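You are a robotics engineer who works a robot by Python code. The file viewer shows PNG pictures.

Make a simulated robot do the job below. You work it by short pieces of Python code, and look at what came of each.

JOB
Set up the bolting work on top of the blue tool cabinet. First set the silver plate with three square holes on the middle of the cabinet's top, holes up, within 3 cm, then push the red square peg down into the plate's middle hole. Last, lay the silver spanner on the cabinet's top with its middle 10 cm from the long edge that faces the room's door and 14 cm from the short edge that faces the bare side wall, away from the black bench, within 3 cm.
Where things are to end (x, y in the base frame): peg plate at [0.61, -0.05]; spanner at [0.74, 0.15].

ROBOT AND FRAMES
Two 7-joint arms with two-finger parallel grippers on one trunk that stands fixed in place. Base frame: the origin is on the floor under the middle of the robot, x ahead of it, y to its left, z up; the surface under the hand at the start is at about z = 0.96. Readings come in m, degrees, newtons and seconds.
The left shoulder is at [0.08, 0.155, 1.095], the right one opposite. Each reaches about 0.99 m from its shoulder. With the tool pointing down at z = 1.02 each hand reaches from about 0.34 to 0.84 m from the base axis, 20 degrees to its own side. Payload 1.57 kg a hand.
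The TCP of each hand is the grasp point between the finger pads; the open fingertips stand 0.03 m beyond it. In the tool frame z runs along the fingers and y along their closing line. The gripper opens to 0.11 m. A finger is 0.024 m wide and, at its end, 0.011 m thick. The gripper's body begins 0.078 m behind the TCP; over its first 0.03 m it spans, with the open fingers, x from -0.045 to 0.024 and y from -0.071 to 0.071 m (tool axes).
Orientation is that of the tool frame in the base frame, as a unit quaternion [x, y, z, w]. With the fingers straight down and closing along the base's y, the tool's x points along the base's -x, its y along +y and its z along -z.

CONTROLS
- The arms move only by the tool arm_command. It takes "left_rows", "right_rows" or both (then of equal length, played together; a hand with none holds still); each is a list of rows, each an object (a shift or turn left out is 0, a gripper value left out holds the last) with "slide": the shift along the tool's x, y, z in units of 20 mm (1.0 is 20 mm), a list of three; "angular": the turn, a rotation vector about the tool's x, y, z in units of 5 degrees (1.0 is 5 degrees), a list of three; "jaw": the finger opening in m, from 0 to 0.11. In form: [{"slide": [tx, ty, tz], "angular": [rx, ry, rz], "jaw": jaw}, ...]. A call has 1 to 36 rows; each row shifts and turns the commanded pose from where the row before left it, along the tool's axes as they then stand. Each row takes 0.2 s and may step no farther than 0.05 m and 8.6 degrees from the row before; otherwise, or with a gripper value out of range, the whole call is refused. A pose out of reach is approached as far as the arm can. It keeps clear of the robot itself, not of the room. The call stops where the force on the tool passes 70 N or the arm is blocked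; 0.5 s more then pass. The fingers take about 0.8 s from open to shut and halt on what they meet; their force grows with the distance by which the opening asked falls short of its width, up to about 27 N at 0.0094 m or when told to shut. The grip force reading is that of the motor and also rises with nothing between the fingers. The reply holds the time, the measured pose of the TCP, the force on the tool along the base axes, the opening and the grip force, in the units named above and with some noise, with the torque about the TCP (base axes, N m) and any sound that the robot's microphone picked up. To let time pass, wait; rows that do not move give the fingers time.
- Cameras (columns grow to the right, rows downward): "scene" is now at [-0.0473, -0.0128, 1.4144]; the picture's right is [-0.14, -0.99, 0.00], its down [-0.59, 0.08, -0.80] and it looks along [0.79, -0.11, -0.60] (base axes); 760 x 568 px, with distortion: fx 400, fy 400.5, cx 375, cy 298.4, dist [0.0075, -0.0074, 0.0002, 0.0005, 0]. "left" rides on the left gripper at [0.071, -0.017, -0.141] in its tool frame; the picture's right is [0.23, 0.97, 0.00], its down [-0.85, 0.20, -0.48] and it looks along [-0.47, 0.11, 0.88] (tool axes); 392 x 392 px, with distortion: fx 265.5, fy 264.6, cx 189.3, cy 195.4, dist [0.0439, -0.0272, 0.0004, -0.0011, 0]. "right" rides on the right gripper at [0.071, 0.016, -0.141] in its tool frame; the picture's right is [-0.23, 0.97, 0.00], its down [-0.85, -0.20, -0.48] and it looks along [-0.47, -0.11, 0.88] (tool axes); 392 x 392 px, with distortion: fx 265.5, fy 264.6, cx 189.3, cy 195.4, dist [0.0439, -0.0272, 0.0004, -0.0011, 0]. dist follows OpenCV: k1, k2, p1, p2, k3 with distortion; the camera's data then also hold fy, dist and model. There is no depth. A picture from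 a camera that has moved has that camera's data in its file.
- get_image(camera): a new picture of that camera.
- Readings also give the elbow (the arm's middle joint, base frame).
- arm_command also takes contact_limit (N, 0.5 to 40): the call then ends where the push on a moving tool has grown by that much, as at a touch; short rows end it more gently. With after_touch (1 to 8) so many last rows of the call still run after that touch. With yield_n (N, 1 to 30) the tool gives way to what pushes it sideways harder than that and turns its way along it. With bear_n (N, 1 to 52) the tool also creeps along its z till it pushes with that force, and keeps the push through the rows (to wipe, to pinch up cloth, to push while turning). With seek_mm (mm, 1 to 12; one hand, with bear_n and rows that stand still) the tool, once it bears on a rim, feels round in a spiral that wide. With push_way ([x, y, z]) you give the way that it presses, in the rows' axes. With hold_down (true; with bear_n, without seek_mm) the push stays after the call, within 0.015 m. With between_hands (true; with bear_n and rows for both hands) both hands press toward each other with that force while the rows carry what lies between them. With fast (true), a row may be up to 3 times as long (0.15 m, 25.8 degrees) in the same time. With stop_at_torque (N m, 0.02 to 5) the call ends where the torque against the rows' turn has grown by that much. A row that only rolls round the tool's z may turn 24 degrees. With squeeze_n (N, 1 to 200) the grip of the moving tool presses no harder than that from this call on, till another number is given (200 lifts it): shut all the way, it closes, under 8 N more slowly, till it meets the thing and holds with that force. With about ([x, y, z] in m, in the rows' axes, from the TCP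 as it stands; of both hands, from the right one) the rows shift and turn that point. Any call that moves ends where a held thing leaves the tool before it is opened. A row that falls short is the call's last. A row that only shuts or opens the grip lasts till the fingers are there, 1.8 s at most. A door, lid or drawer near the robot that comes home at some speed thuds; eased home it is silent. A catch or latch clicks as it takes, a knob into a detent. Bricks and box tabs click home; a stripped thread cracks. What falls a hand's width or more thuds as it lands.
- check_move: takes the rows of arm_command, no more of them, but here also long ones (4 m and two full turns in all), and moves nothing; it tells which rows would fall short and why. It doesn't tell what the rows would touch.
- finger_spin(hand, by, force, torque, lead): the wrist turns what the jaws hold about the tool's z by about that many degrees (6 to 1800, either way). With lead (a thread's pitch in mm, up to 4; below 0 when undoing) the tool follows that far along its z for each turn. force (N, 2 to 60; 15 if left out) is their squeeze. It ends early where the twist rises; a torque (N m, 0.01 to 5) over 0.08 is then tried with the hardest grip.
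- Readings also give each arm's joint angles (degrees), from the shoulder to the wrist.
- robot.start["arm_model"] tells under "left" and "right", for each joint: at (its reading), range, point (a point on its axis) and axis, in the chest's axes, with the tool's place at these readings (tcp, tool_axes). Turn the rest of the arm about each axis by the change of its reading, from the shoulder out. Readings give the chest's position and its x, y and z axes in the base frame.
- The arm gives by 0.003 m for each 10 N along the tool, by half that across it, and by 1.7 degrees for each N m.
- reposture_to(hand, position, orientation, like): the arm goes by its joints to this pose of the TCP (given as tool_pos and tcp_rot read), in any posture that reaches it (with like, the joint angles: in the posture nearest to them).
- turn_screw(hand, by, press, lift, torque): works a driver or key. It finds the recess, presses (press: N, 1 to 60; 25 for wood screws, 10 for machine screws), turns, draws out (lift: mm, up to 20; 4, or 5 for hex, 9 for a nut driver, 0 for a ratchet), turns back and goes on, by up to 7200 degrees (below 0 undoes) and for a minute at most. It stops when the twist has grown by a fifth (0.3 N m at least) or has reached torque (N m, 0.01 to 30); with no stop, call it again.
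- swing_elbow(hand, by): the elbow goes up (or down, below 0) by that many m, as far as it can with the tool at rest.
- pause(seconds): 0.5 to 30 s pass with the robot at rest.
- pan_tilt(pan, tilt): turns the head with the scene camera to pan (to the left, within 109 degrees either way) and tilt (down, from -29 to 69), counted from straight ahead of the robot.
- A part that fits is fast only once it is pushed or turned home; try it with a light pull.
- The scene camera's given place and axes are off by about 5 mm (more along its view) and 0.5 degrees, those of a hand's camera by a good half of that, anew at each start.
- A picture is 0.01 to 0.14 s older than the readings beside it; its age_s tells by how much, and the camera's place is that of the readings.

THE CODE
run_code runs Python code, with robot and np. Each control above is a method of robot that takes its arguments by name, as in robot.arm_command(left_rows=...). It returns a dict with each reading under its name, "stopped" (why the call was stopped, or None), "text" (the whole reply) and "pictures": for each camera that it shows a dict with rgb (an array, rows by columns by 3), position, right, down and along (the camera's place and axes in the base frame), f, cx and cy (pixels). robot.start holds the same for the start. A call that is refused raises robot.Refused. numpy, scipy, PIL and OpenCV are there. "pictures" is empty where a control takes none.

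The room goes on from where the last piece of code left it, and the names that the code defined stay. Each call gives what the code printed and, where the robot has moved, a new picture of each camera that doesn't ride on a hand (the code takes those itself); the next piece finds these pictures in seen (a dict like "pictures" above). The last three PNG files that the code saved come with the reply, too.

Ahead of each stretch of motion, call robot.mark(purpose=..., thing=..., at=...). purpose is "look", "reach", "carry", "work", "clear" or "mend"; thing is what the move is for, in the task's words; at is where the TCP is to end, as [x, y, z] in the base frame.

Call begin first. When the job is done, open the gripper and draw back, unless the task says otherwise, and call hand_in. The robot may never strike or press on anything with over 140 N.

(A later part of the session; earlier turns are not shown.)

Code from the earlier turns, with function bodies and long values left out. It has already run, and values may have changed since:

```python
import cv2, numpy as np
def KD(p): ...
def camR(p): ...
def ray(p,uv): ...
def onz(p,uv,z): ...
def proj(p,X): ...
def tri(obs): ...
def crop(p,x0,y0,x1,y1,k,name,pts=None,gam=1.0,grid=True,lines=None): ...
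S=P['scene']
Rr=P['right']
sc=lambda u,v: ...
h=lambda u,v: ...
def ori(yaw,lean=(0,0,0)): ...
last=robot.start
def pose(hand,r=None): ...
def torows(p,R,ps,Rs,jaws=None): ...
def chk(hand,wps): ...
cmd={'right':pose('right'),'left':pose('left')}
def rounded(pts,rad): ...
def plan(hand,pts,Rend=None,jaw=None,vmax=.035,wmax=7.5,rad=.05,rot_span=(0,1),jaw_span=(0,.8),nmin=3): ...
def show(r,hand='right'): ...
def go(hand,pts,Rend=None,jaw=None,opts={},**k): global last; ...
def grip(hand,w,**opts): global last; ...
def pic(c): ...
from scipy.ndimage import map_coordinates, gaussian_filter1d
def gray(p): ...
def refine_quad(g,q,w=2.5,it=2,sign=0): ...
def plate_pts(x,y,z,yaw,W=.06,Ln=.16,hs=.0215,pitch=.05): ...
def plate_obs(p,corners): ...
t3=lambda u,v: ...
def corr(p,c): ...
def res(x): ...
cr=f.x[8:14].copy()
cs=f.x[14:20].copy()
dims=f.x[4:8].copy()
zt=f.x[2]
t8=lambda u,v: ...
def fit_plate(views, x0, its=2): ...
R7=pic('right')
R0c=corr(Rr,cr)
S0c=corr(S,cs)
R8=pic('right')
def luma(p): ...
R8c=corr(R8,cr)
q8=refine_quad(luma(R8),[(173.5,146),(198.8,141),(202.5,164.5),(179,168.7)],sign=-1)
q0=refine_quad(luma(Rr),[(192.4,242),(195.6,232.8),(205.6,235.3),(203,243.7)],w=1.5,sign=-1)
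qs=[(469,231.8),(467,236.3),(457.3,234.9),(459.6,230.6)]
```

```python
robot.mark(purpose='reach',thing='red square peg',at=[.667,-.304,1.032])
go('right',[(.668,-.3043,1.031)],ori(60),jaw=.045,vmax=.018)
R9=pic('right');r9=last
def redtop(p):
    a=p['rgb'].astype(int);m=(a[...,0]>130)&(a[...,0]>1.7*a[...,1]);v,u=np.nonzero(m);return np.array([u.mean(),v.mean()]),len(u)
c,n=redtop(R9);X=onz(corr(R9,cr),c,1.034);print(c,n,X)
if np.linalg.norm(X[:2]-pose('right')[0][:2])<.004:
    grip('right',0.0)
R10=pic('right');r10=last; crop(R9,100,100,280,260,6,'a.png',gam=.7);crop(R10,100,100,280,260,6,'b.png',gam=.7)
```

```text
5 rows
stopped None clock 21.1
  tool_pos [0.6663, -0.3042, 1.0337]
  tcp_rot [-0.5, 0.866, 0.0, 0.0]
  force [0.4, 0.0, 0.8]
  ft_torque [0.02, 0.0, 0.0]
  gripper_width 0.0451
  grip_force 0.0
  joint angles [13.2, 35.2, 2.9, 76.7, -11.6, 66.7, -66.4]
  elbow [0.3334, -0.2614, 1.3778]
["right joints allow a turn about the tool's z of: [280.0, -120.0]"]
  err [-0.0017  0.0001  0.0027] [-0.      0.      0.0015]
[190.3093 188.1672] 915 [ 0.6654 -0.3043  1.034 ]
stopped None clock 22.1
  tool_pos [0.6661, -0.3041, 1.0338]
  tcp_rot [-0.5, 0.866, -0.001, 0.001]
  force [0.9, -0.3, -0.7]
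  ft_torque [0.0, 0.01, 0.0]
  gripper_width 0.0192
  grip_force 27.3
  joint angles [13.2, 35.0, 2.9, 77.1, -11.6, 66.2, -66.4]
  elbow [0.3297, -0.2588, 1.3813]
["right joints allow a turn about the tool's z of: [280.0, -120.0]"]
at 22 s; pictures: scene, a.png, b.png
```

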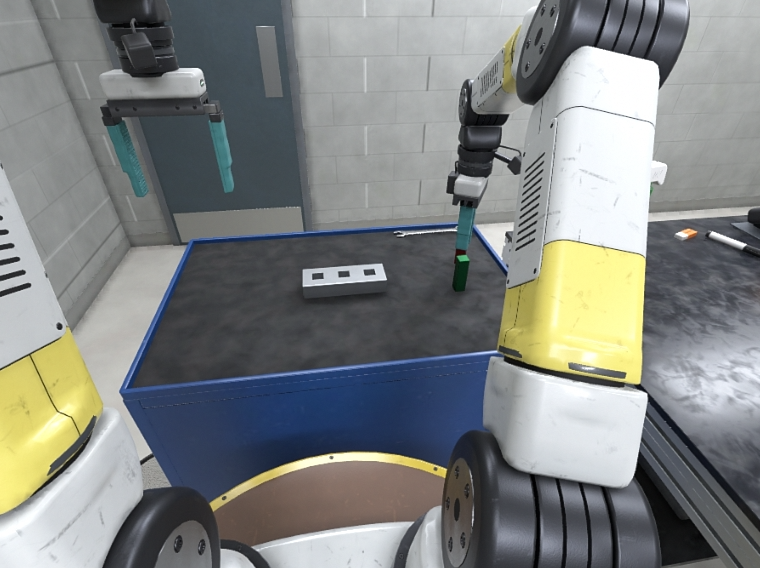

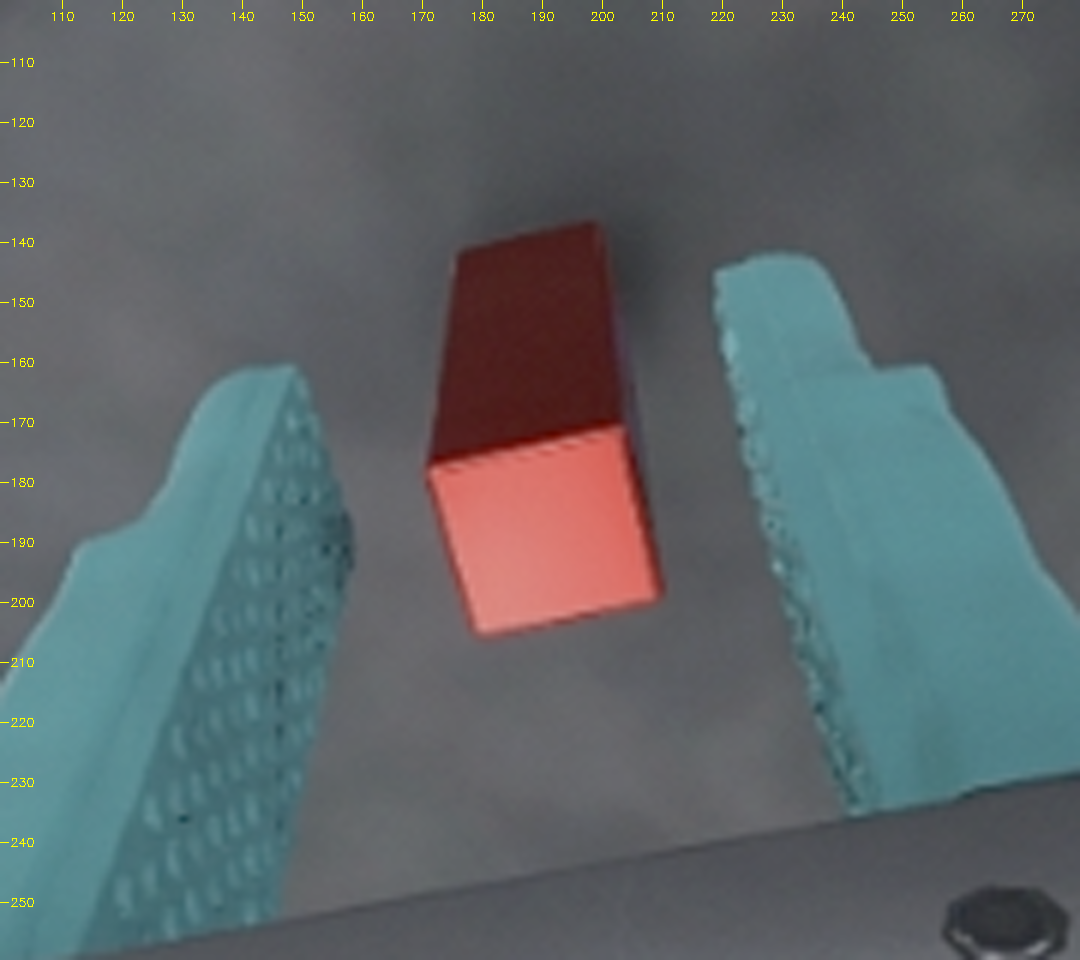

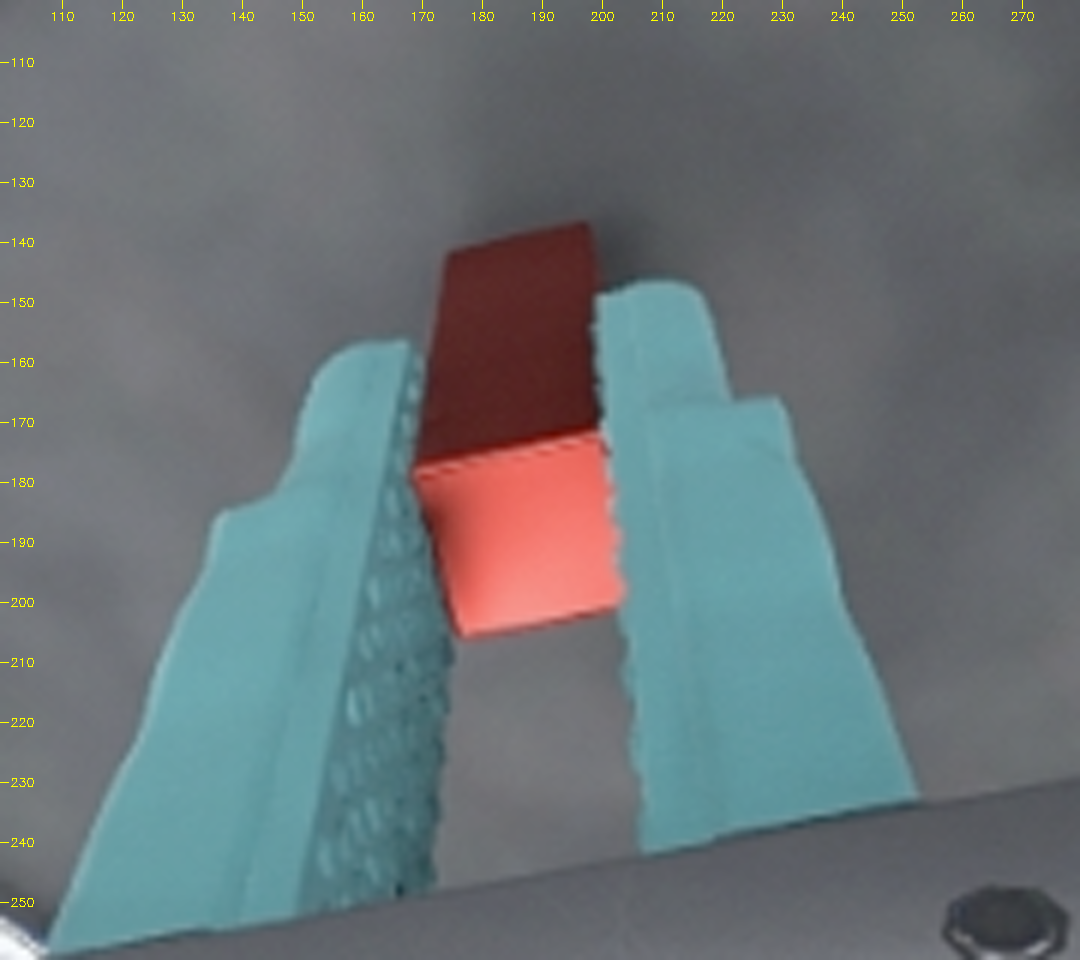

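```python
def edge_line(g,a,b,w=2.5,sign=0,lo=.15,hi=.85):
    a=np.array(a,float);b=np.array(b,float);d=b-a;l=np.linalg.norm(d);d/=l;n=np.array([-d[1],d[0]]);s=np.arange(-w,w+.01,.1);pts=[]
    for t in np.linspace(lo,hi,max(5,int(l))):
        xy=a+(b-a)*t+s[:,None]*n
        v=map_coordinates(g,[xy[:,1],xy[:,0]],order=3,mode='nearest',prefilter=False)
        gr=np.gradient(v);gr=np.abs(gr) if sign==0 else gr*sign
        k=np.argmax(gr);m=np.clip(gr-.5*gr[k],0,None)*(np.abs(s-s[k])<1.6)
        if m.sum()>0: pts.append((xy*m[:,None]).sum(0)/m.sum())
    vx,vy,x0,y0=cv2.fitLine(np.array(pts,np.float32),cv2.DIST_HUBER,0,.01,.01).ravel()
    return np.cross([x0,y0,1.],[x0+vx*50,y0+vy*50,1.])
isect=lambda a,b:(lambda x:x[:2]/x[2])(np.cross(a,b))
def pegfoot(p):
    g=luma(p);B=edge_line(g,(174,141.5),(198,136.3));Ll=edge_line(g,(174,141.5),(171.8,156));Rl=edge_line(g,(198,136.3),(199.8,148))
    return isect(B,Ll),isect(B,Rl)
pf=pegfoot(R10);print(pf)
p,R=pose('right',r10)
print([R.inv().apply(onz(corr(R10,cr),u,.964)-p) for u in pf])
print([R.inv().apply(onz(corr(R10,cr),u,1.034)-p) for u in [(168.6,177.7),(176.5,206)]])
S2=pic('scene');xs=fit_plate([(corr(S2,cs),[1,2,3])],[.6103,-.0496,0]);print(xs)
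robot.mark(purpose='carry',thing='red square peg',at=[.610,-.0496,1.074])
go('right',[(.668,-.3043,1.11),(.6115,-.0496,1.11),(.6115,-.0496,1.073)],ori(89.9),vmax=.034,rad=.05,rot_span=(.2,.85))
R11=pic('right');r11=last; crop(R11,0,0,392,392,3,'a.png');crop(R11,140,100,240,200,10,'b.png',gam=.8)
```

```text
(array([173.8113, 141.4341]), array([198.1554, 135.8551]))
[array([ 0.0076, -0.011 ,  0.0698]), array([0.0077, 0.009 , 0.0698])]
[array([ 0.008 , -0.0103, -0.0002]), array([-0.0114, -0.0106, -0.0002])]
(array([ 0.6126, -0.0495, -0.3138]), np.float64(0.16434464576309823))
15 rows
stopped None clock 26.1
  tool_pos [0.611, -0.0508, 1.0738]
  tcp_rot [-0.705, 0.709, 0.002, 0.001]
  force [0.3, 0.4, -0.7]
  ft_torque [0.0, 0.02, -0.02]
  gripper_width 0.0192
  grip_force 27.1
  joint angles [-5.4, 28.3, 13.3, 89.3, -16.2, 66.5, -65.6]
  elbow [0.2981, -0.1789, 1.4222]
["right joints allow a turn about the tool's z of: [300.0, -140.0]"]
  err [-0.0005 -0.0012  0.0008] [ 0.2432  0.0808 -0.2242]
at 26 s; pictures: scene, a.png, b.png
```

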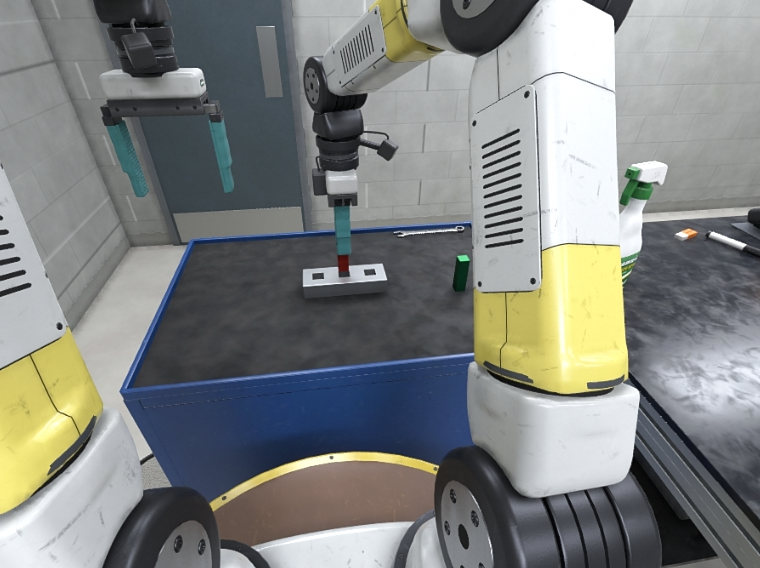

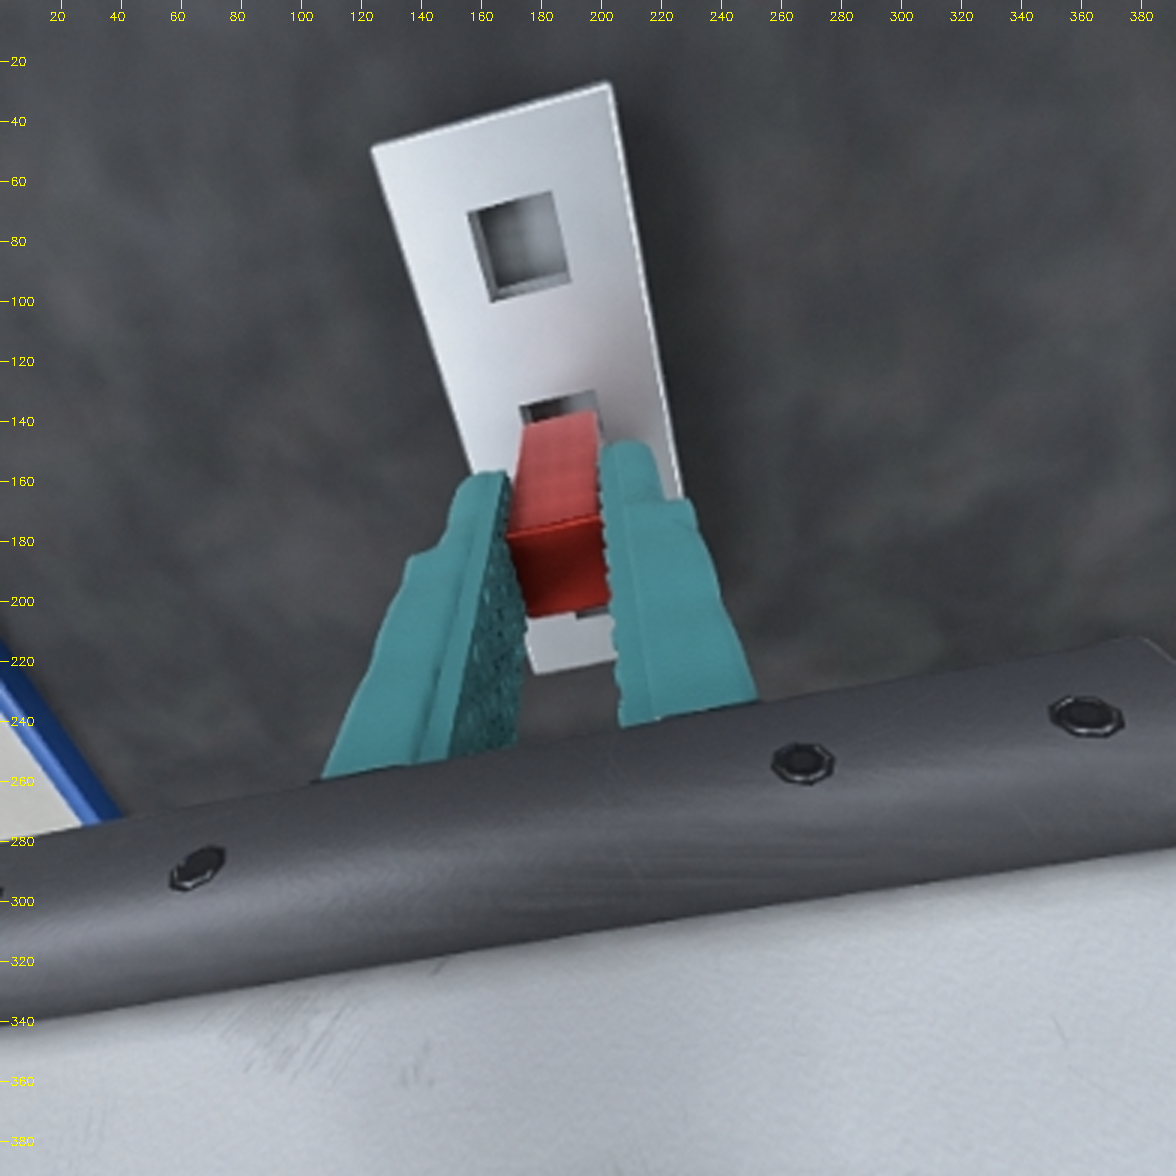

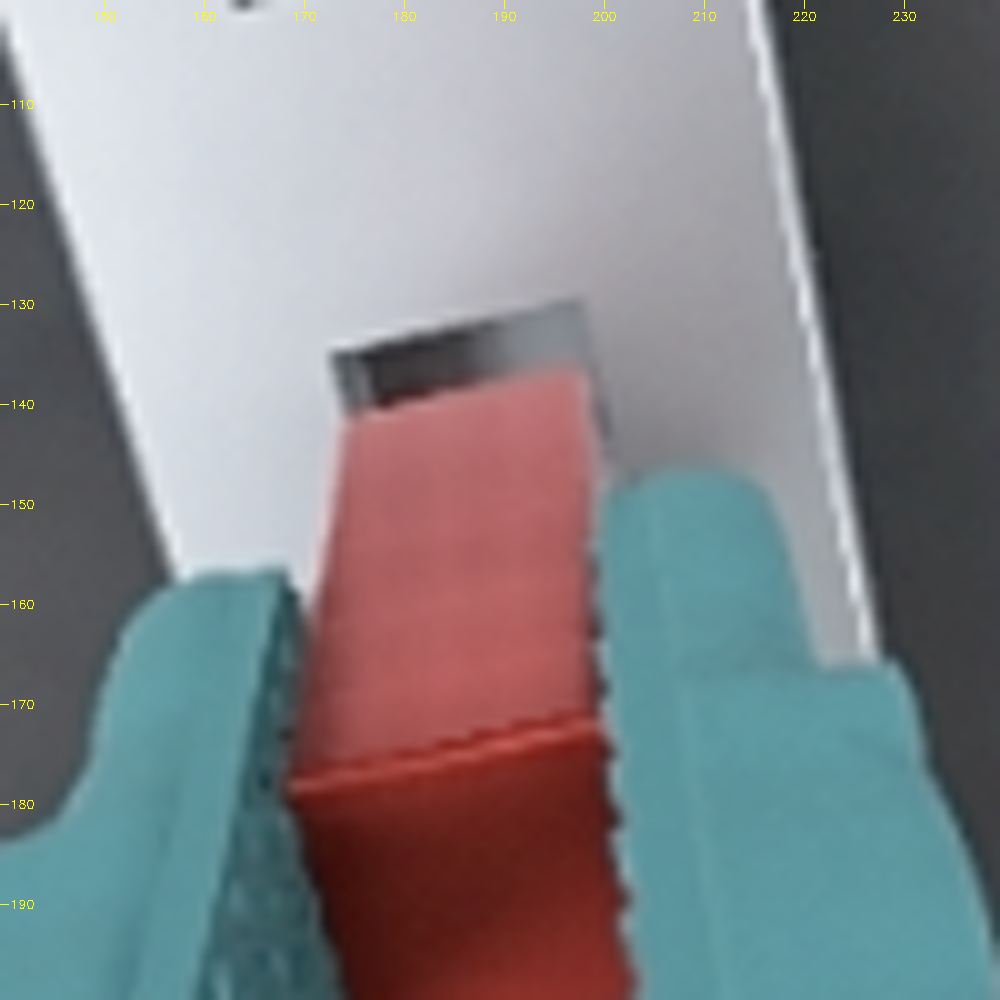

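```python
def lineup(p,r):
    pc=corr(p,cr);g=luma(p)
    x,e=fit_plate([(pc,[1])],[.6103,-.0496,0]);print('plate',x,e)
    u=proj(pc,plate_pts(x[0],x[1],zt,x[2],*dims))[8:12]
    B=edge_line(g,u[1],u[2],w=1.8,hi=.7);Ll=edge_line(g,u[1],u[1]+(u[0]-u[1])*.22,w=1.5,lo=.3)
    c=isect(B,Ll);print('hole corner',c,u[1],onz(pc,c,zt),onz(pc,u[2],zt))
    zb=r['right_tool_pos'][2]-.0698
    F=np.array([onz(pc,v,zb) for v in pegfoot(p)]);print('foot',pegfoot(p),F)
    F0=np.array([onz(pc,v,zb) for v in pf]);print('foot0',F0)
    ctr=F0.mean(0)[:2]+[0,.01];print('offset hole-peg',x[:2]-ctr)
lineup(R11,r11)
for i in range(2):
    r=robot.get_image(camera='right');print(r['right_tool_pos'] if 'right_tool_pos' in r else None);lineup(r['pictures']['right'],r11)
```

```text
plate [ 0.6104 -0.0505 -0.1796] 0.12461638471447677
hole corner [172.421  134.9464] [172.4572 135.247 ] [ 0.6213 -0.0617  0.9939] [ 0.5995 -0.0614  0.9939]
foot (array([174.0567, 141.2702]), array([197.8552, 135.4376])) [[ 0.6201 -0.0591  1.004 ]
 [ 0.6003 -0.0594  1.004 ]]
foot0 [[ 0.6203 -0.059   1.004 ]
 [ 0.6001 -0.059   1.004 ]]
offset hole-peg [ 0.0002 -0.0015]
None
plate [ 0.6104 -0.0505 -0.1814] 0.1150816606560645
hole corner [172.4057 134.9301] [172.4648 135.2503] [ 0.6213 -0.0618  0.9939] [ 0.5995 -0.0614  0.9939]
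foot (array([174.0385, 141.2681]), array([197.8241, 135.4774])) [[ 0.6201 -0.0591  1.004 ]
 [ 0.6003 -0.0593  1.004 ]]
foot0 [[ 0.6203 -0.059   1.004 ]
 [ 0.6001 -0.059   1.004 ]]
offset hole-peg [ 0.0002 -0.0015]
None
plate [ 0.6104 -0.0505 -0.1883] 0.12106966237434225
hole corner [172.4582 134.9317] [172.4628 135.244 ] [ 0.6212 -0.0617  0.9939] [ 0.5995 -0.0614  0.9939]
foot (array([174.0537, 141.2704]), array([197.8769, 135.4667])) [[ 0.6201 -0.0591  1.004 ]
 [ 0.6003 -0.0593  1.004 ]]
foot0 [[ 0.6203 -0.059   1.004 ]
 [ 0.6001 -0.059   1.004 ]]
offset hole-peg [ 0.0002 -0.0015]
at 26 s; pictures: none, as the robot has not moved
```

```python
robot.mark(purpose='work',thing='red square peg',at=[.611,-.052,1.038])
go('right',[(.6118,-.0508,1.067),(.6118,-.0508,1.030)],ori(90),vmax=.005,rad=.003,opts=dict(contact_limit=5))
R12=pic('right');r12=last; crop(R12,130,100,240,210,9,'a.png',gam=.8)
S3=pic('scene');crop(S3,295,225,395,305,10,'b.png',gam=.8)
```

```text
12 rows
stopped stopped in row 11 (right hand): the force on the tool changed by as much as was asked; the commanded pose now lies on the row's line, as far along as the tool got clock 28.8
  tool_pos [0.61, -0.0513, 1.0387]
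  tcp_rot [-0.705, 0.709, 0.001, 0.001]
  force [0.5, 0.3, -0.2]
  ft_torque [0.0, 0.0, 0.01]
  gripper_width 0.0192
  grip_force 26.8
  joint angles [-5.0, 30.1, 12.7, 92.6, -17.1, 61.5, -64.9]
  elbow [0.3061, -0.1801, 1.4155]
["right joints allow a turn about the tool's z of: [300.0, -140.0]", "stopped in row 11 (right hand): the force on the tool changed by as much as was asked; the commanded pose now lies on the row's line, as far along as the tool got"]
  err [-0.0018 -0.0005  0.0087] [ 0.1621 -0.     -0.3242]
at 29 s; pictures: scene, a.png, b.png
```

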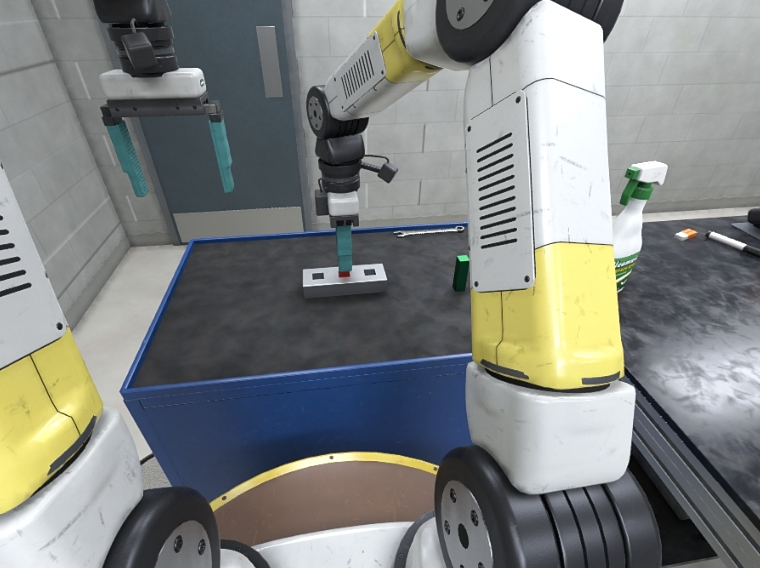

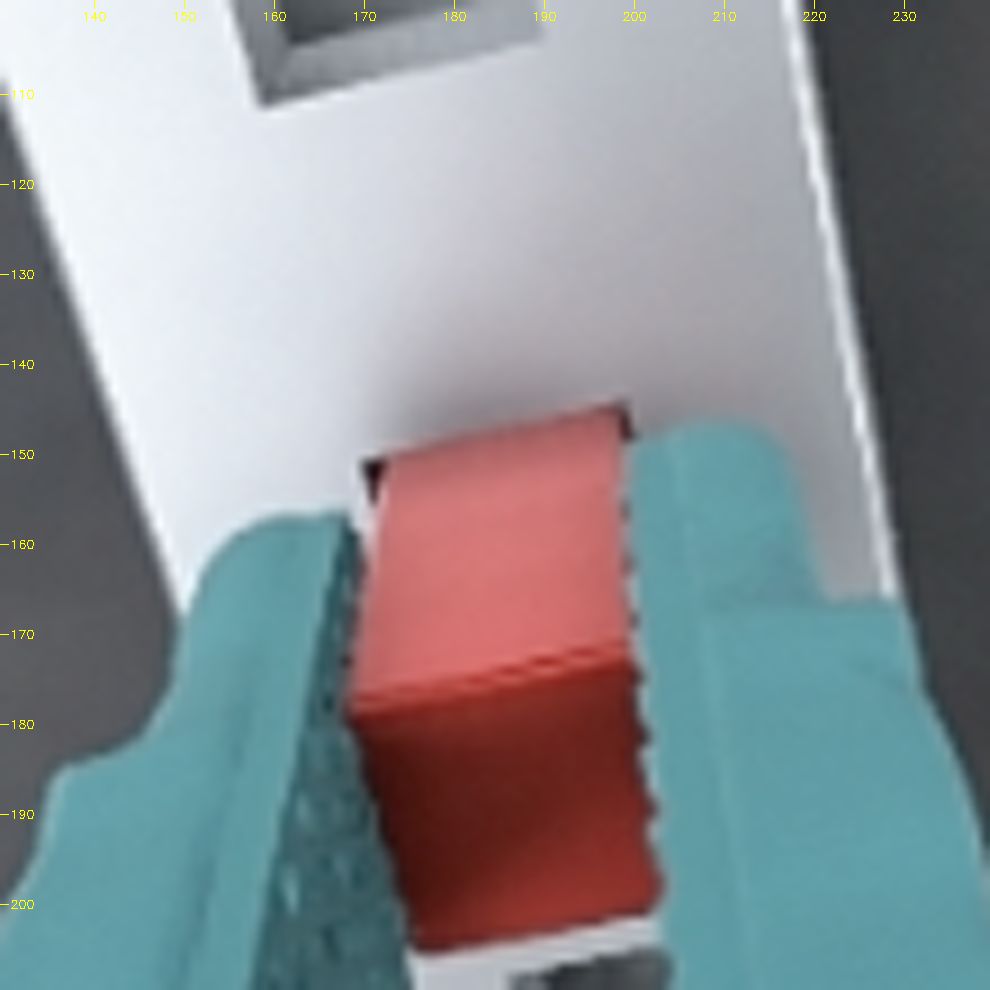

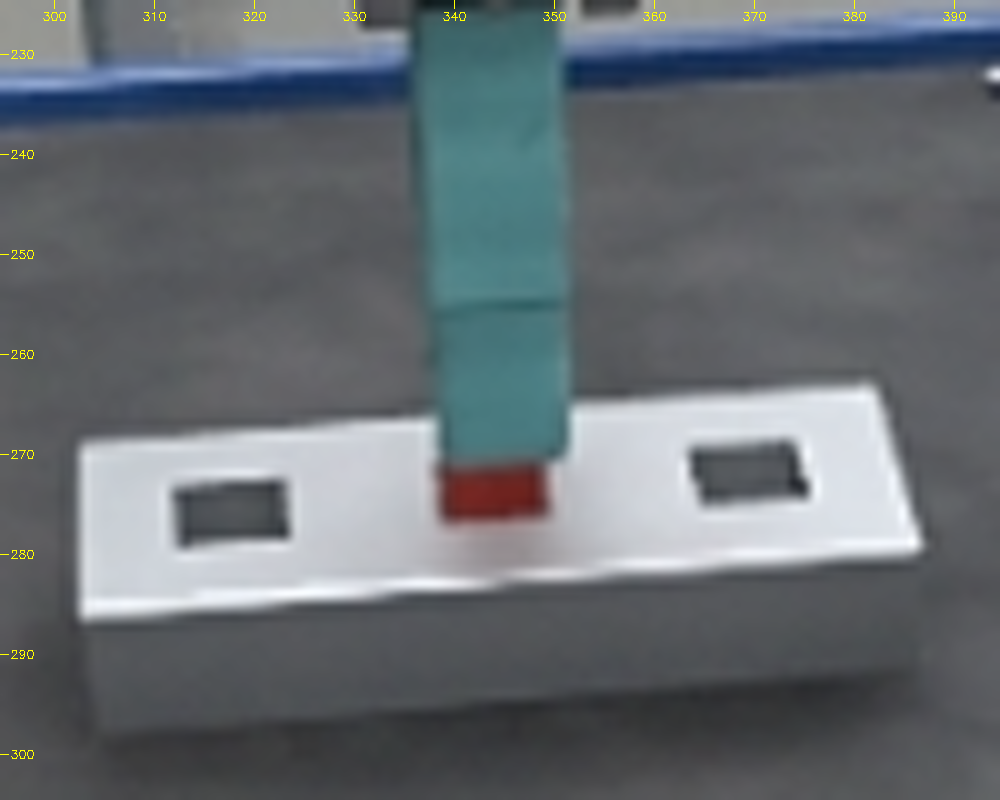

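```python
R7c=corr(R7,cr)
top=onz(R7c,t3(460,380),zt)
for d in(.02,.023,.025,.027,.03): print(d,(onz(R7c,t3(469,349),zt-d)-top)[:2])
def chk2(hand,wps):
    p,R=pose(hand); r=robot.check_move(**{hand+'_rows':torows(p,R,[w[0] for w in wps],[w[1] for w in wps])}); return r['text']
def tcp_for_tip(tip,R): return np.array(tip)-R.apply([0,0,.03])
for ln in(3,5,7,9,12):
    Rg=ori(90,(0,-ln,0))
    print(ln,Rg.apply([0,0,1]),chk2('right',[((.61,-.051,1.09),ori(90)),(tcp_for_tip((.809,-.272,1.01),Rg),Rg),(tcp_for_tip((.809,-.272,.965),Rg),Rg),(tcp_for_tip((.80,-.272,1.01),Rg),Rg),(tcp_for_tip((.74,.15,1.01),Rg),Rg),(tcp_for_tip((.74,.15,.965),Rg),Rg)]))
crop(S3,385,215,485,250,12,'a.png',gam=1)
crop(S3,80,0,260,210,5,'b.png',gam=.8)
```

```text
0.02 [ 0.0001 -0.0013]
0.023 [ 0.0006 -0.0007]
0.025 [ 0.0009 -0.0003]
0.027 [0.0012 0.    ]
0.03 [0.0017 0.0006]
3 [ 0.0523  0.     -0.9986] right hand would fall short: row 2, 5 (row 2: the arm is stretched; short by 0.005 m and 0.0 degrees; another posture of the arm reaches the last pose)
5 [ 0.0872  0.     -0.9962] every row is in reach
7 [ 0.1219  0.     -0.9925] every row is in reach
9 [ 0.1564  0.     -0.9877] every row is in reach
12 [ 0.2079  0.     -0.9781] every row is in reach
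at 29 s; pictures: scene, a.png, b.png
```

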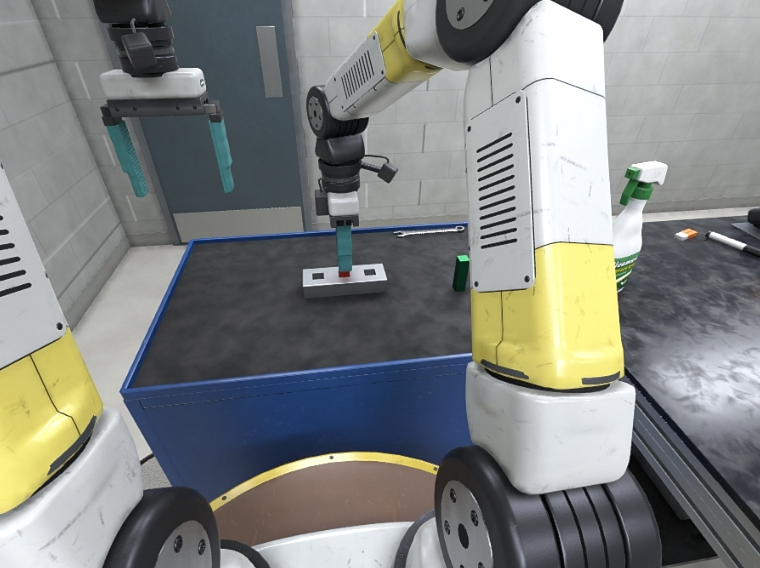

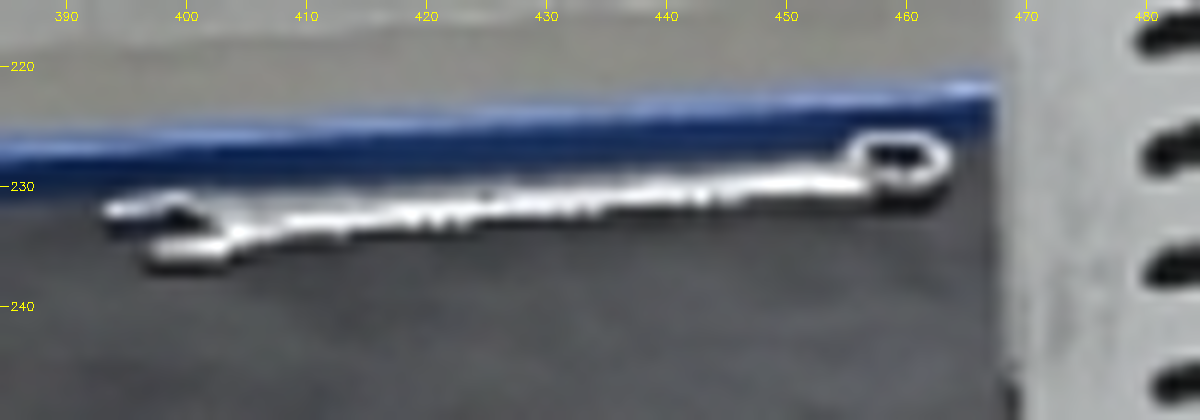

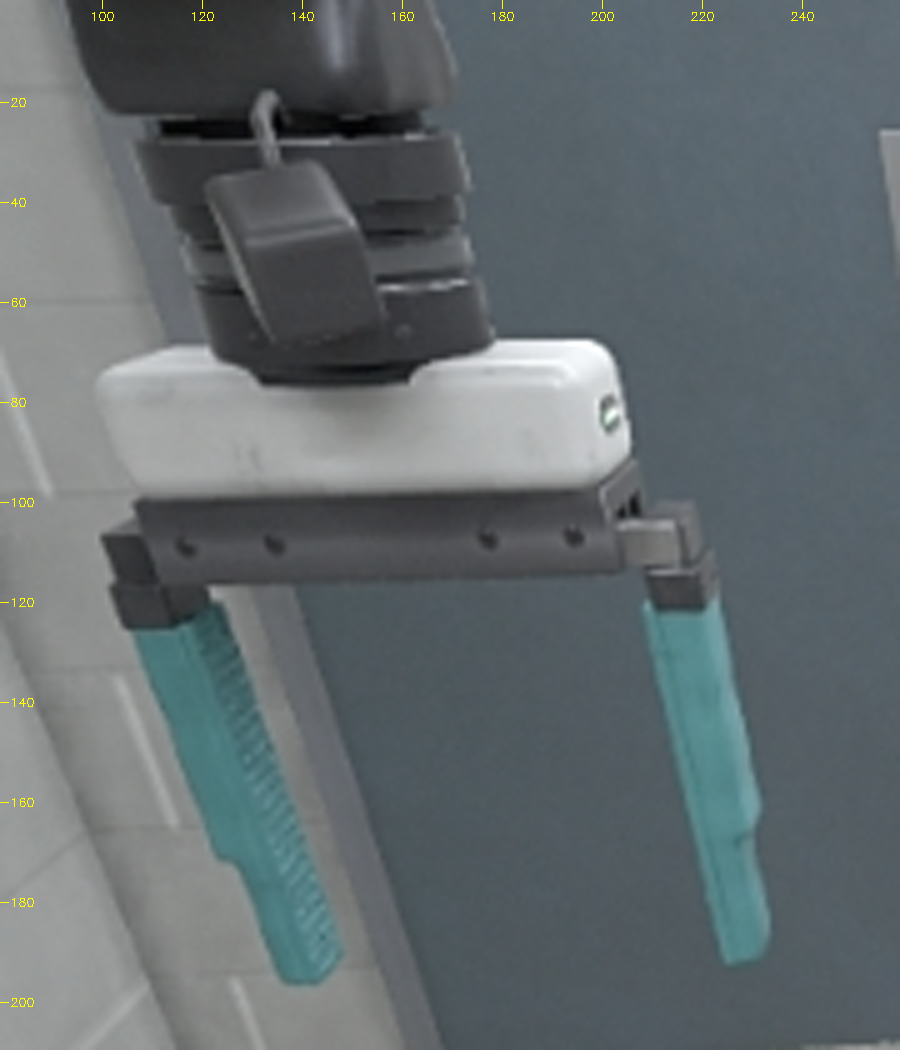

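```python
cmd['right']=(np.array([.6118,-.0508,1.0375]),ori(90))
robot.mark(purpose='clear',thing='red square peg',at=[.611,-.051,1.095])
grip('right',.034)
Ra=ori(90,(0,-6,0));pa=tcp_for_tip((.808,-.272,.998),Ra)
robot.mark(purpose='reach',thing='silver spanner',at=[.806,-.272,.995])
go('right',[(.6118,-.0508,1.105),(.785,-.255,1.07),pa],Ra,vmax=.034,rad=.035,rot_span=(.25,.75))
R13=pic('right');r13=last; crop(R13,0,0,392,392,3,'a.png')
S4=pic('scene');crop(S4,295,205,485,305,6,'b.png',gam=.8)
```

```text
stopped None clock 29.6
  tool_pos [0.6102, -0.0515, 1.0383]
  tcp_rot [-0.705, 0.709, 0.002, 0.001]
  force [-0.2, 0.3, 0.5]
  ft_torque [0.02, 0.01, -0.03]
  gripper_width 0.0343
  grip_force 0.1
  joint angles [-5.0, 30.1, 12.7, 92.5, -17.1, 61.5, -65.0]
  elbow [0.3071, -0.1767, 1.4179]
["right joints allow a turn about the tool's z of: [300.0, -140.0]"]
16 rows
stopped None clock 33.8
  tool_pos [0.804, -0.2707, 1.0293]
  tcp_rot [0.706, -0.706, 0.037, -0.037]
  force [-0.6, 0.6, 0.1]
  ft_torque [-0.01, 0.0, 0.01]
  gripper_width 0.0343
  grip_force 0.0
  joint angles [10.5, 57.0, 10.6, 37.5, -17.7, 79.1, -93.3]
  elbow [0.4251, -0.2402, 1.2658]
["right joints allow a turn about the tool's z of: [280.0, -80.0]"]
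  err [-0.0009  0.0013  0.0015] [-0. -0.  0.]
at 34 s; pictures: scene, a.png, b.png
```

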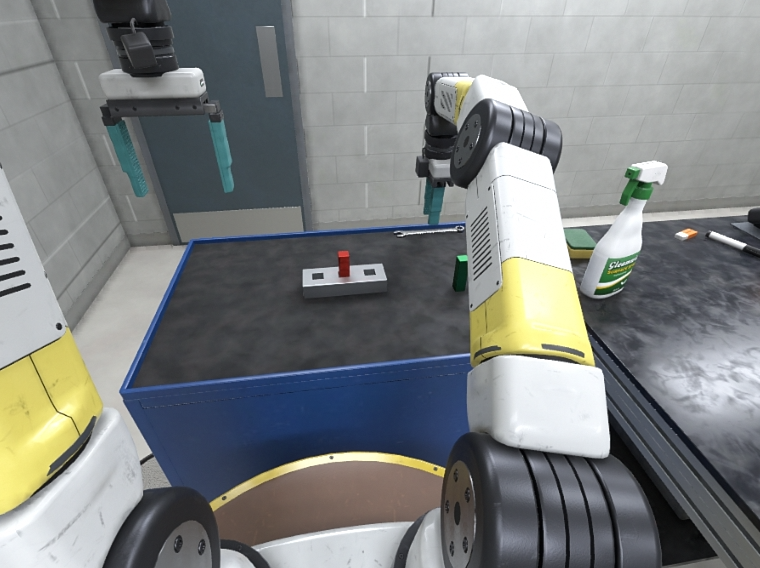

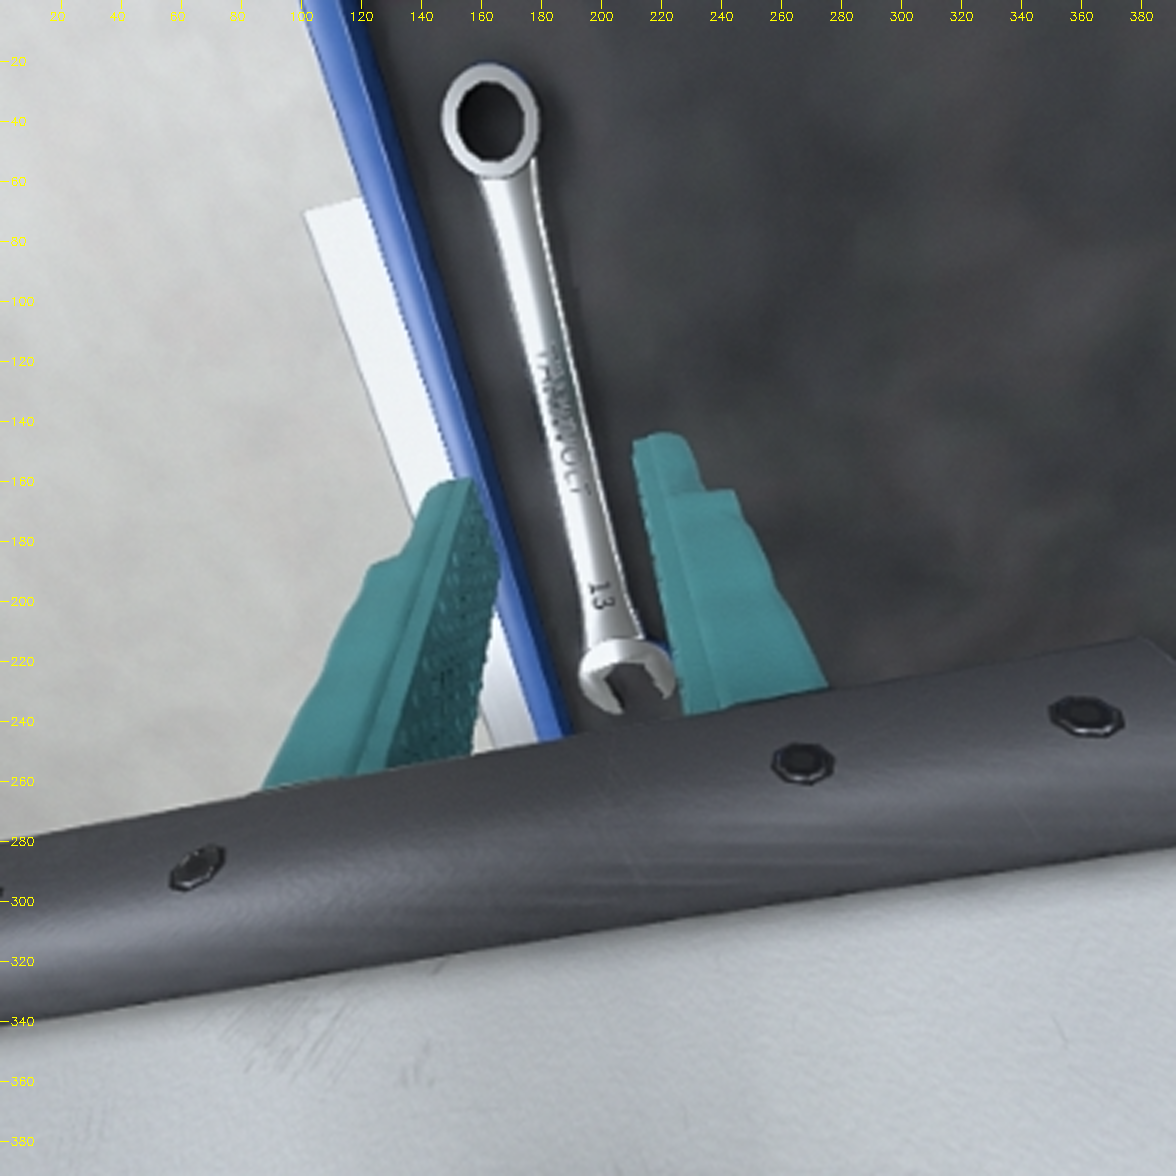

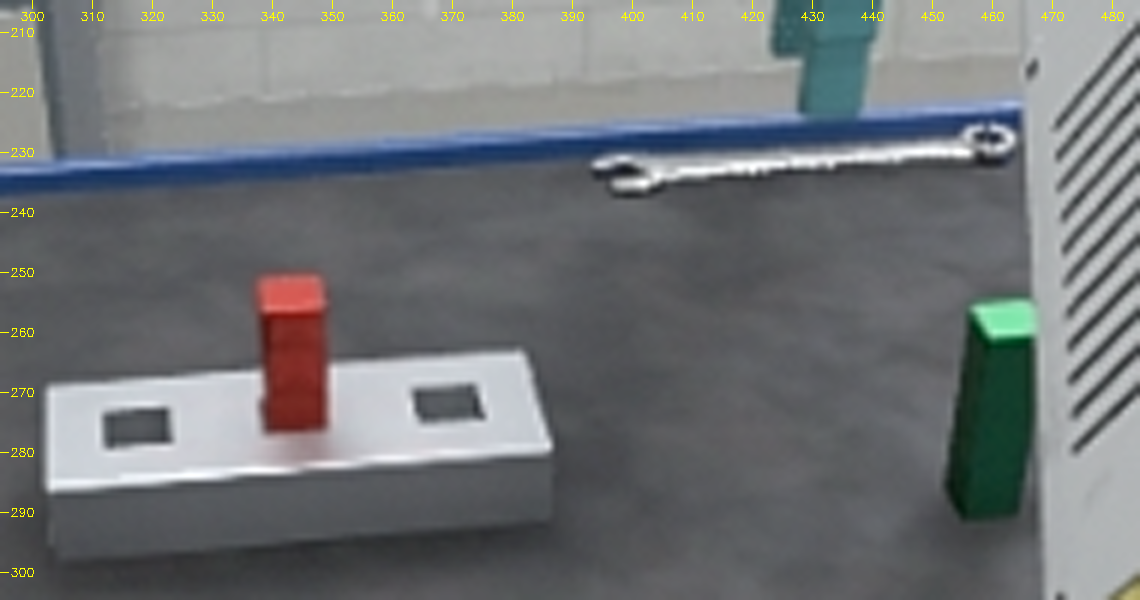

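```python
R13c=corr(R13,cr)
print('ring',tri([(R13c,t3(491,121)),(R8c,t3(183,560))]))
for n,uv,z in [('ring end',(487,62),.974),('jaw1',(620,713),.969),('jaw2',(668,698),.969),('L',(495,235),.968),('R',(546,230),.968),('L',(543,430),.968),('R',(586,420),.968),('L',(577,575),.968),('R',(621,565),.968),('rim foot',(400,100),.964),('rim foot',(478,420),.964),('rim foot',(560,690),.964),('rim top in',(380,100),.975),('rim top in',(464,420),.975),('rim top out',(333,100),.975),('rim top out',(432,420),.975)]: print(n,onz(R13c,t3(*uv),z))
for z in(.962,.965,.968,.971):
    print(z,onz(R8c,t3(260,608),z),onz(R13c,t3(521,232),z),'| rim',onz(R8c,t3(245,662),z),onz(R13c,t3(435,245),z))
p,R=pose('right')
tips=[p+R.apply([sx*.012,sy*.0171,.03]) for sx in(1,-1) for sy in(1,-1)]
crop(R13,120,90,250,210,9,'a.png',gam=.6,pts=proj(R13c,tips))
crop(R8,30,160,110,240,12,'b.png',gam=.6)
```

```text
ring (array([ 0.8077, -0.3499,  0.9737]), [0.0007, 0.0007])
ring end [ 0.8055 -0.3592  0.974 ]
jaw1 [ 0.8133 -0.1858  0.969 ]
jaw2 [ 0.7975 -0.1894  0.969 ]
L [ 0.8141 -0.3277  0.968 ]
R [ 0.8022 -0.3261  0.968 ]
L [ 0.8146 -0.2802  0.968 ]
R [ 0.8031 -0.2807  0.968 ]
L [ 0.8157 -0.2364  0.968 ]
R [ 0.8026 -0.2374  0.968 ]
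rim foot [ 0.8279 -0.3579  0.964 ]
rim foot [ 0.8319 -0.2851  0.964 ]
rim foot [ 0.8315 -0.1939  0.964 ]
rim top in [ 0.8291 -0.358   0.975 ]
rim top in [ 0.8322 -0.2888  0.975 ]
rim top out [ 0.8388 -0.3603  0.975 ]
rim top out [ 0.8403 -0.2904  0.975 ]
0.962 [ 0.8118 -0.3185  0.962 ] [ 0.809  -0.3265  0.962 ] | rim [ 0.8363 -0.3065  0.962 ] [ 0.8302 -0.3283  0.962 ]
0.965 [ 0.8096 -0.3189  0.965 ] [ 0.8085 -0.3267  0.965 ] | rim [ 0.8338 -0.3071  0.965 ] [ 0.8294 -0.3285  0.965 ]
0.968 [ 0.8074 -0.3194  0.968 ] [ 0.808 -0.327  0.968] | rim [ 0.8314 -0.3076  0.968 ] [ 0.8285 -0.3287  0.968 ]
0.971 [ 0.8052 -0.3198  0.971 ] [ 0.8074 -0.3272  0.971 ] | rim [ 0.829  -0.3082  0.971 ] [ 0.8277 -0.3288  0.971 ]
at 34 s; pictures: a.png, b.png
```

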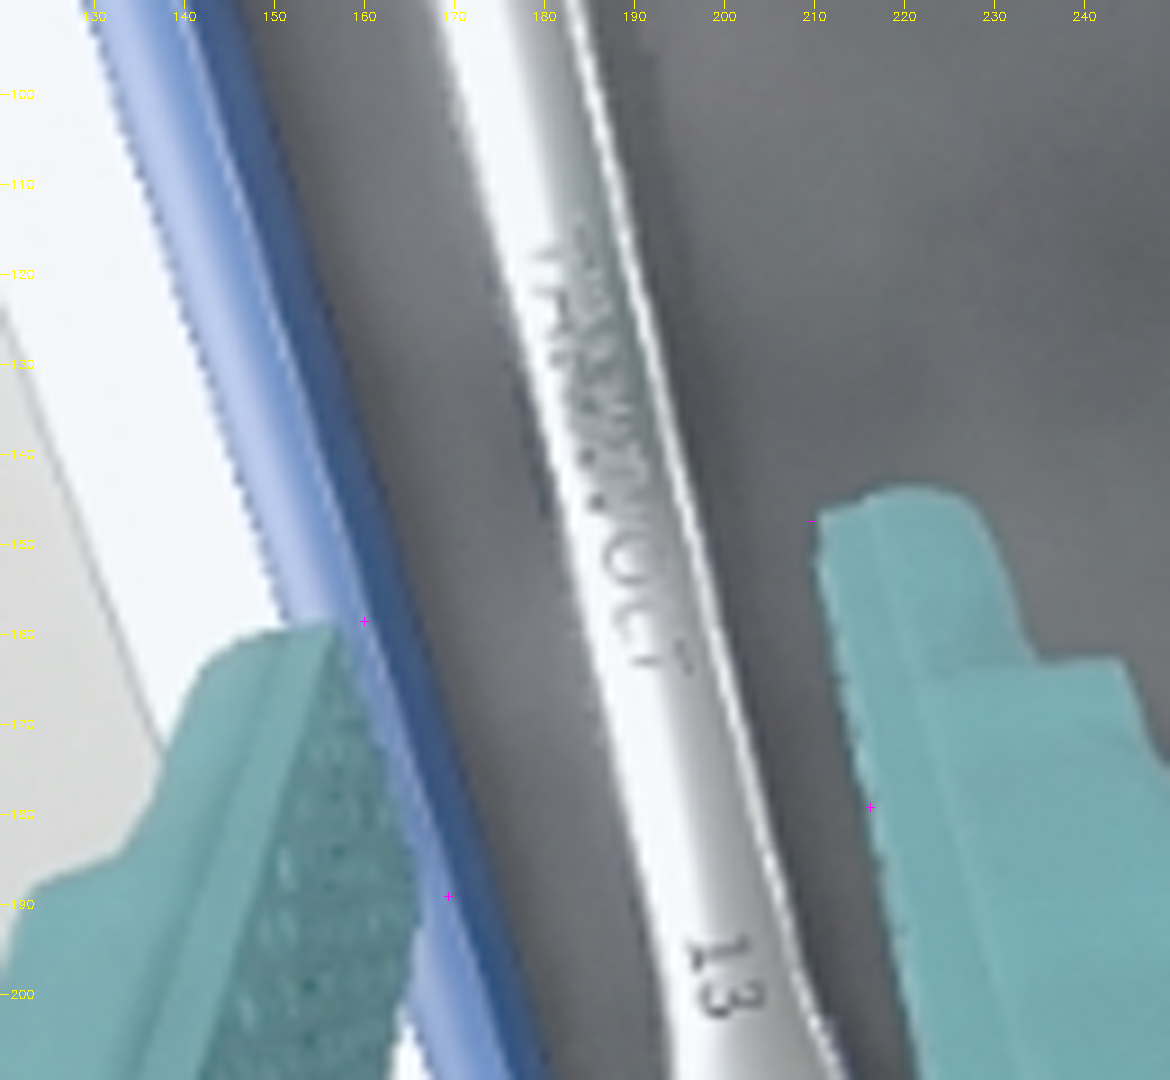

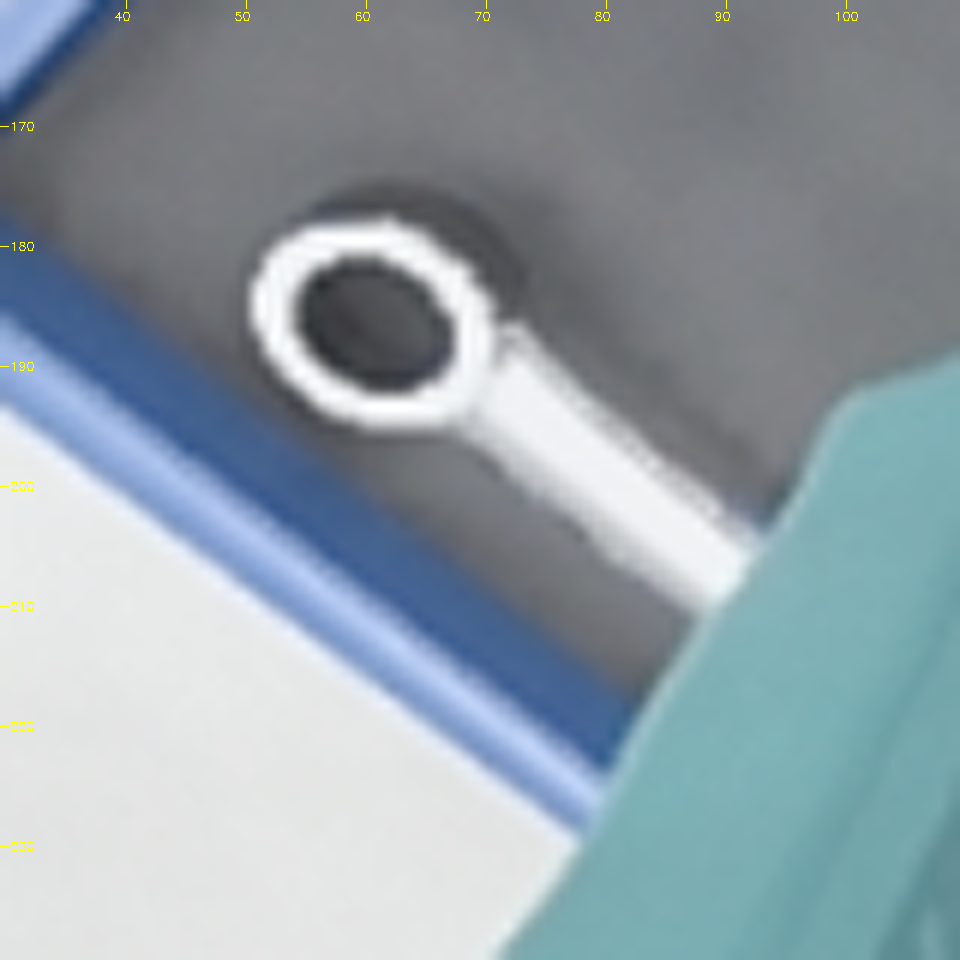

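```python
Rg=ori(89.7,(0,-4,0))
robot.mark(purpose='reach',thing='silver spanner',at=[.806,-.272,.994])
go('right',[tcp_for_tip((.8082,-.273,.982),Rg),tcp_for_tip((.8082,-.273,.957),Rg)],Rg,jaw=.019,vmax=.005,rad=.005,rot_span=(0,.55),jaw_span=(0,.15),opts=dict(contact_limit=4))
p,R=pose('right');print('tip',p+R.apply([0,0,.03]))
R14=pic('right');r14=last; crop(R14,120,90,250,210,9,'a.png',gam=.6)
S5=pic('scene');crop(S5,385,195,485,250,12,'b.png')
```

```text
12 rows
stopped stopped in row 12 (right hand): the force on the tool changed by as much as was asked; the commanded pose now lies on the row's line, as far along as the tool got clock 36.8
  tool_pos [0.8042, -0.2731, 0.9919]
  tcp_rot [0.707, -0.706, 0.027, -0.026]
  force [0.2, -0.6, 0.9]
  ft_torque [-0.01, -0.03, 0.06]
  gripper_width 0.0193
  grip_force 0.1
  joint angles [10.8, 59.9, 10.3, 37.7, -17.9, 77.8, -93.3]
  elbow [0.4327, -0.2428, 1.2483]
["right joints allow a turn about the tool's z of: [280.0, -80.0]", "stopped in row 12 (right hand): the force on the tool changed by as much as was asked; the commanded pose now lies on the row's line, as far along as the tool got"]
  err [-0.0019 -0.0001  0.005 ] [-0.1055 -0.296   0.3774]
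tip [ 0.8064 -0.2731  0.962 ]
at 37 s; pictures: scene, a.png, b.png
```

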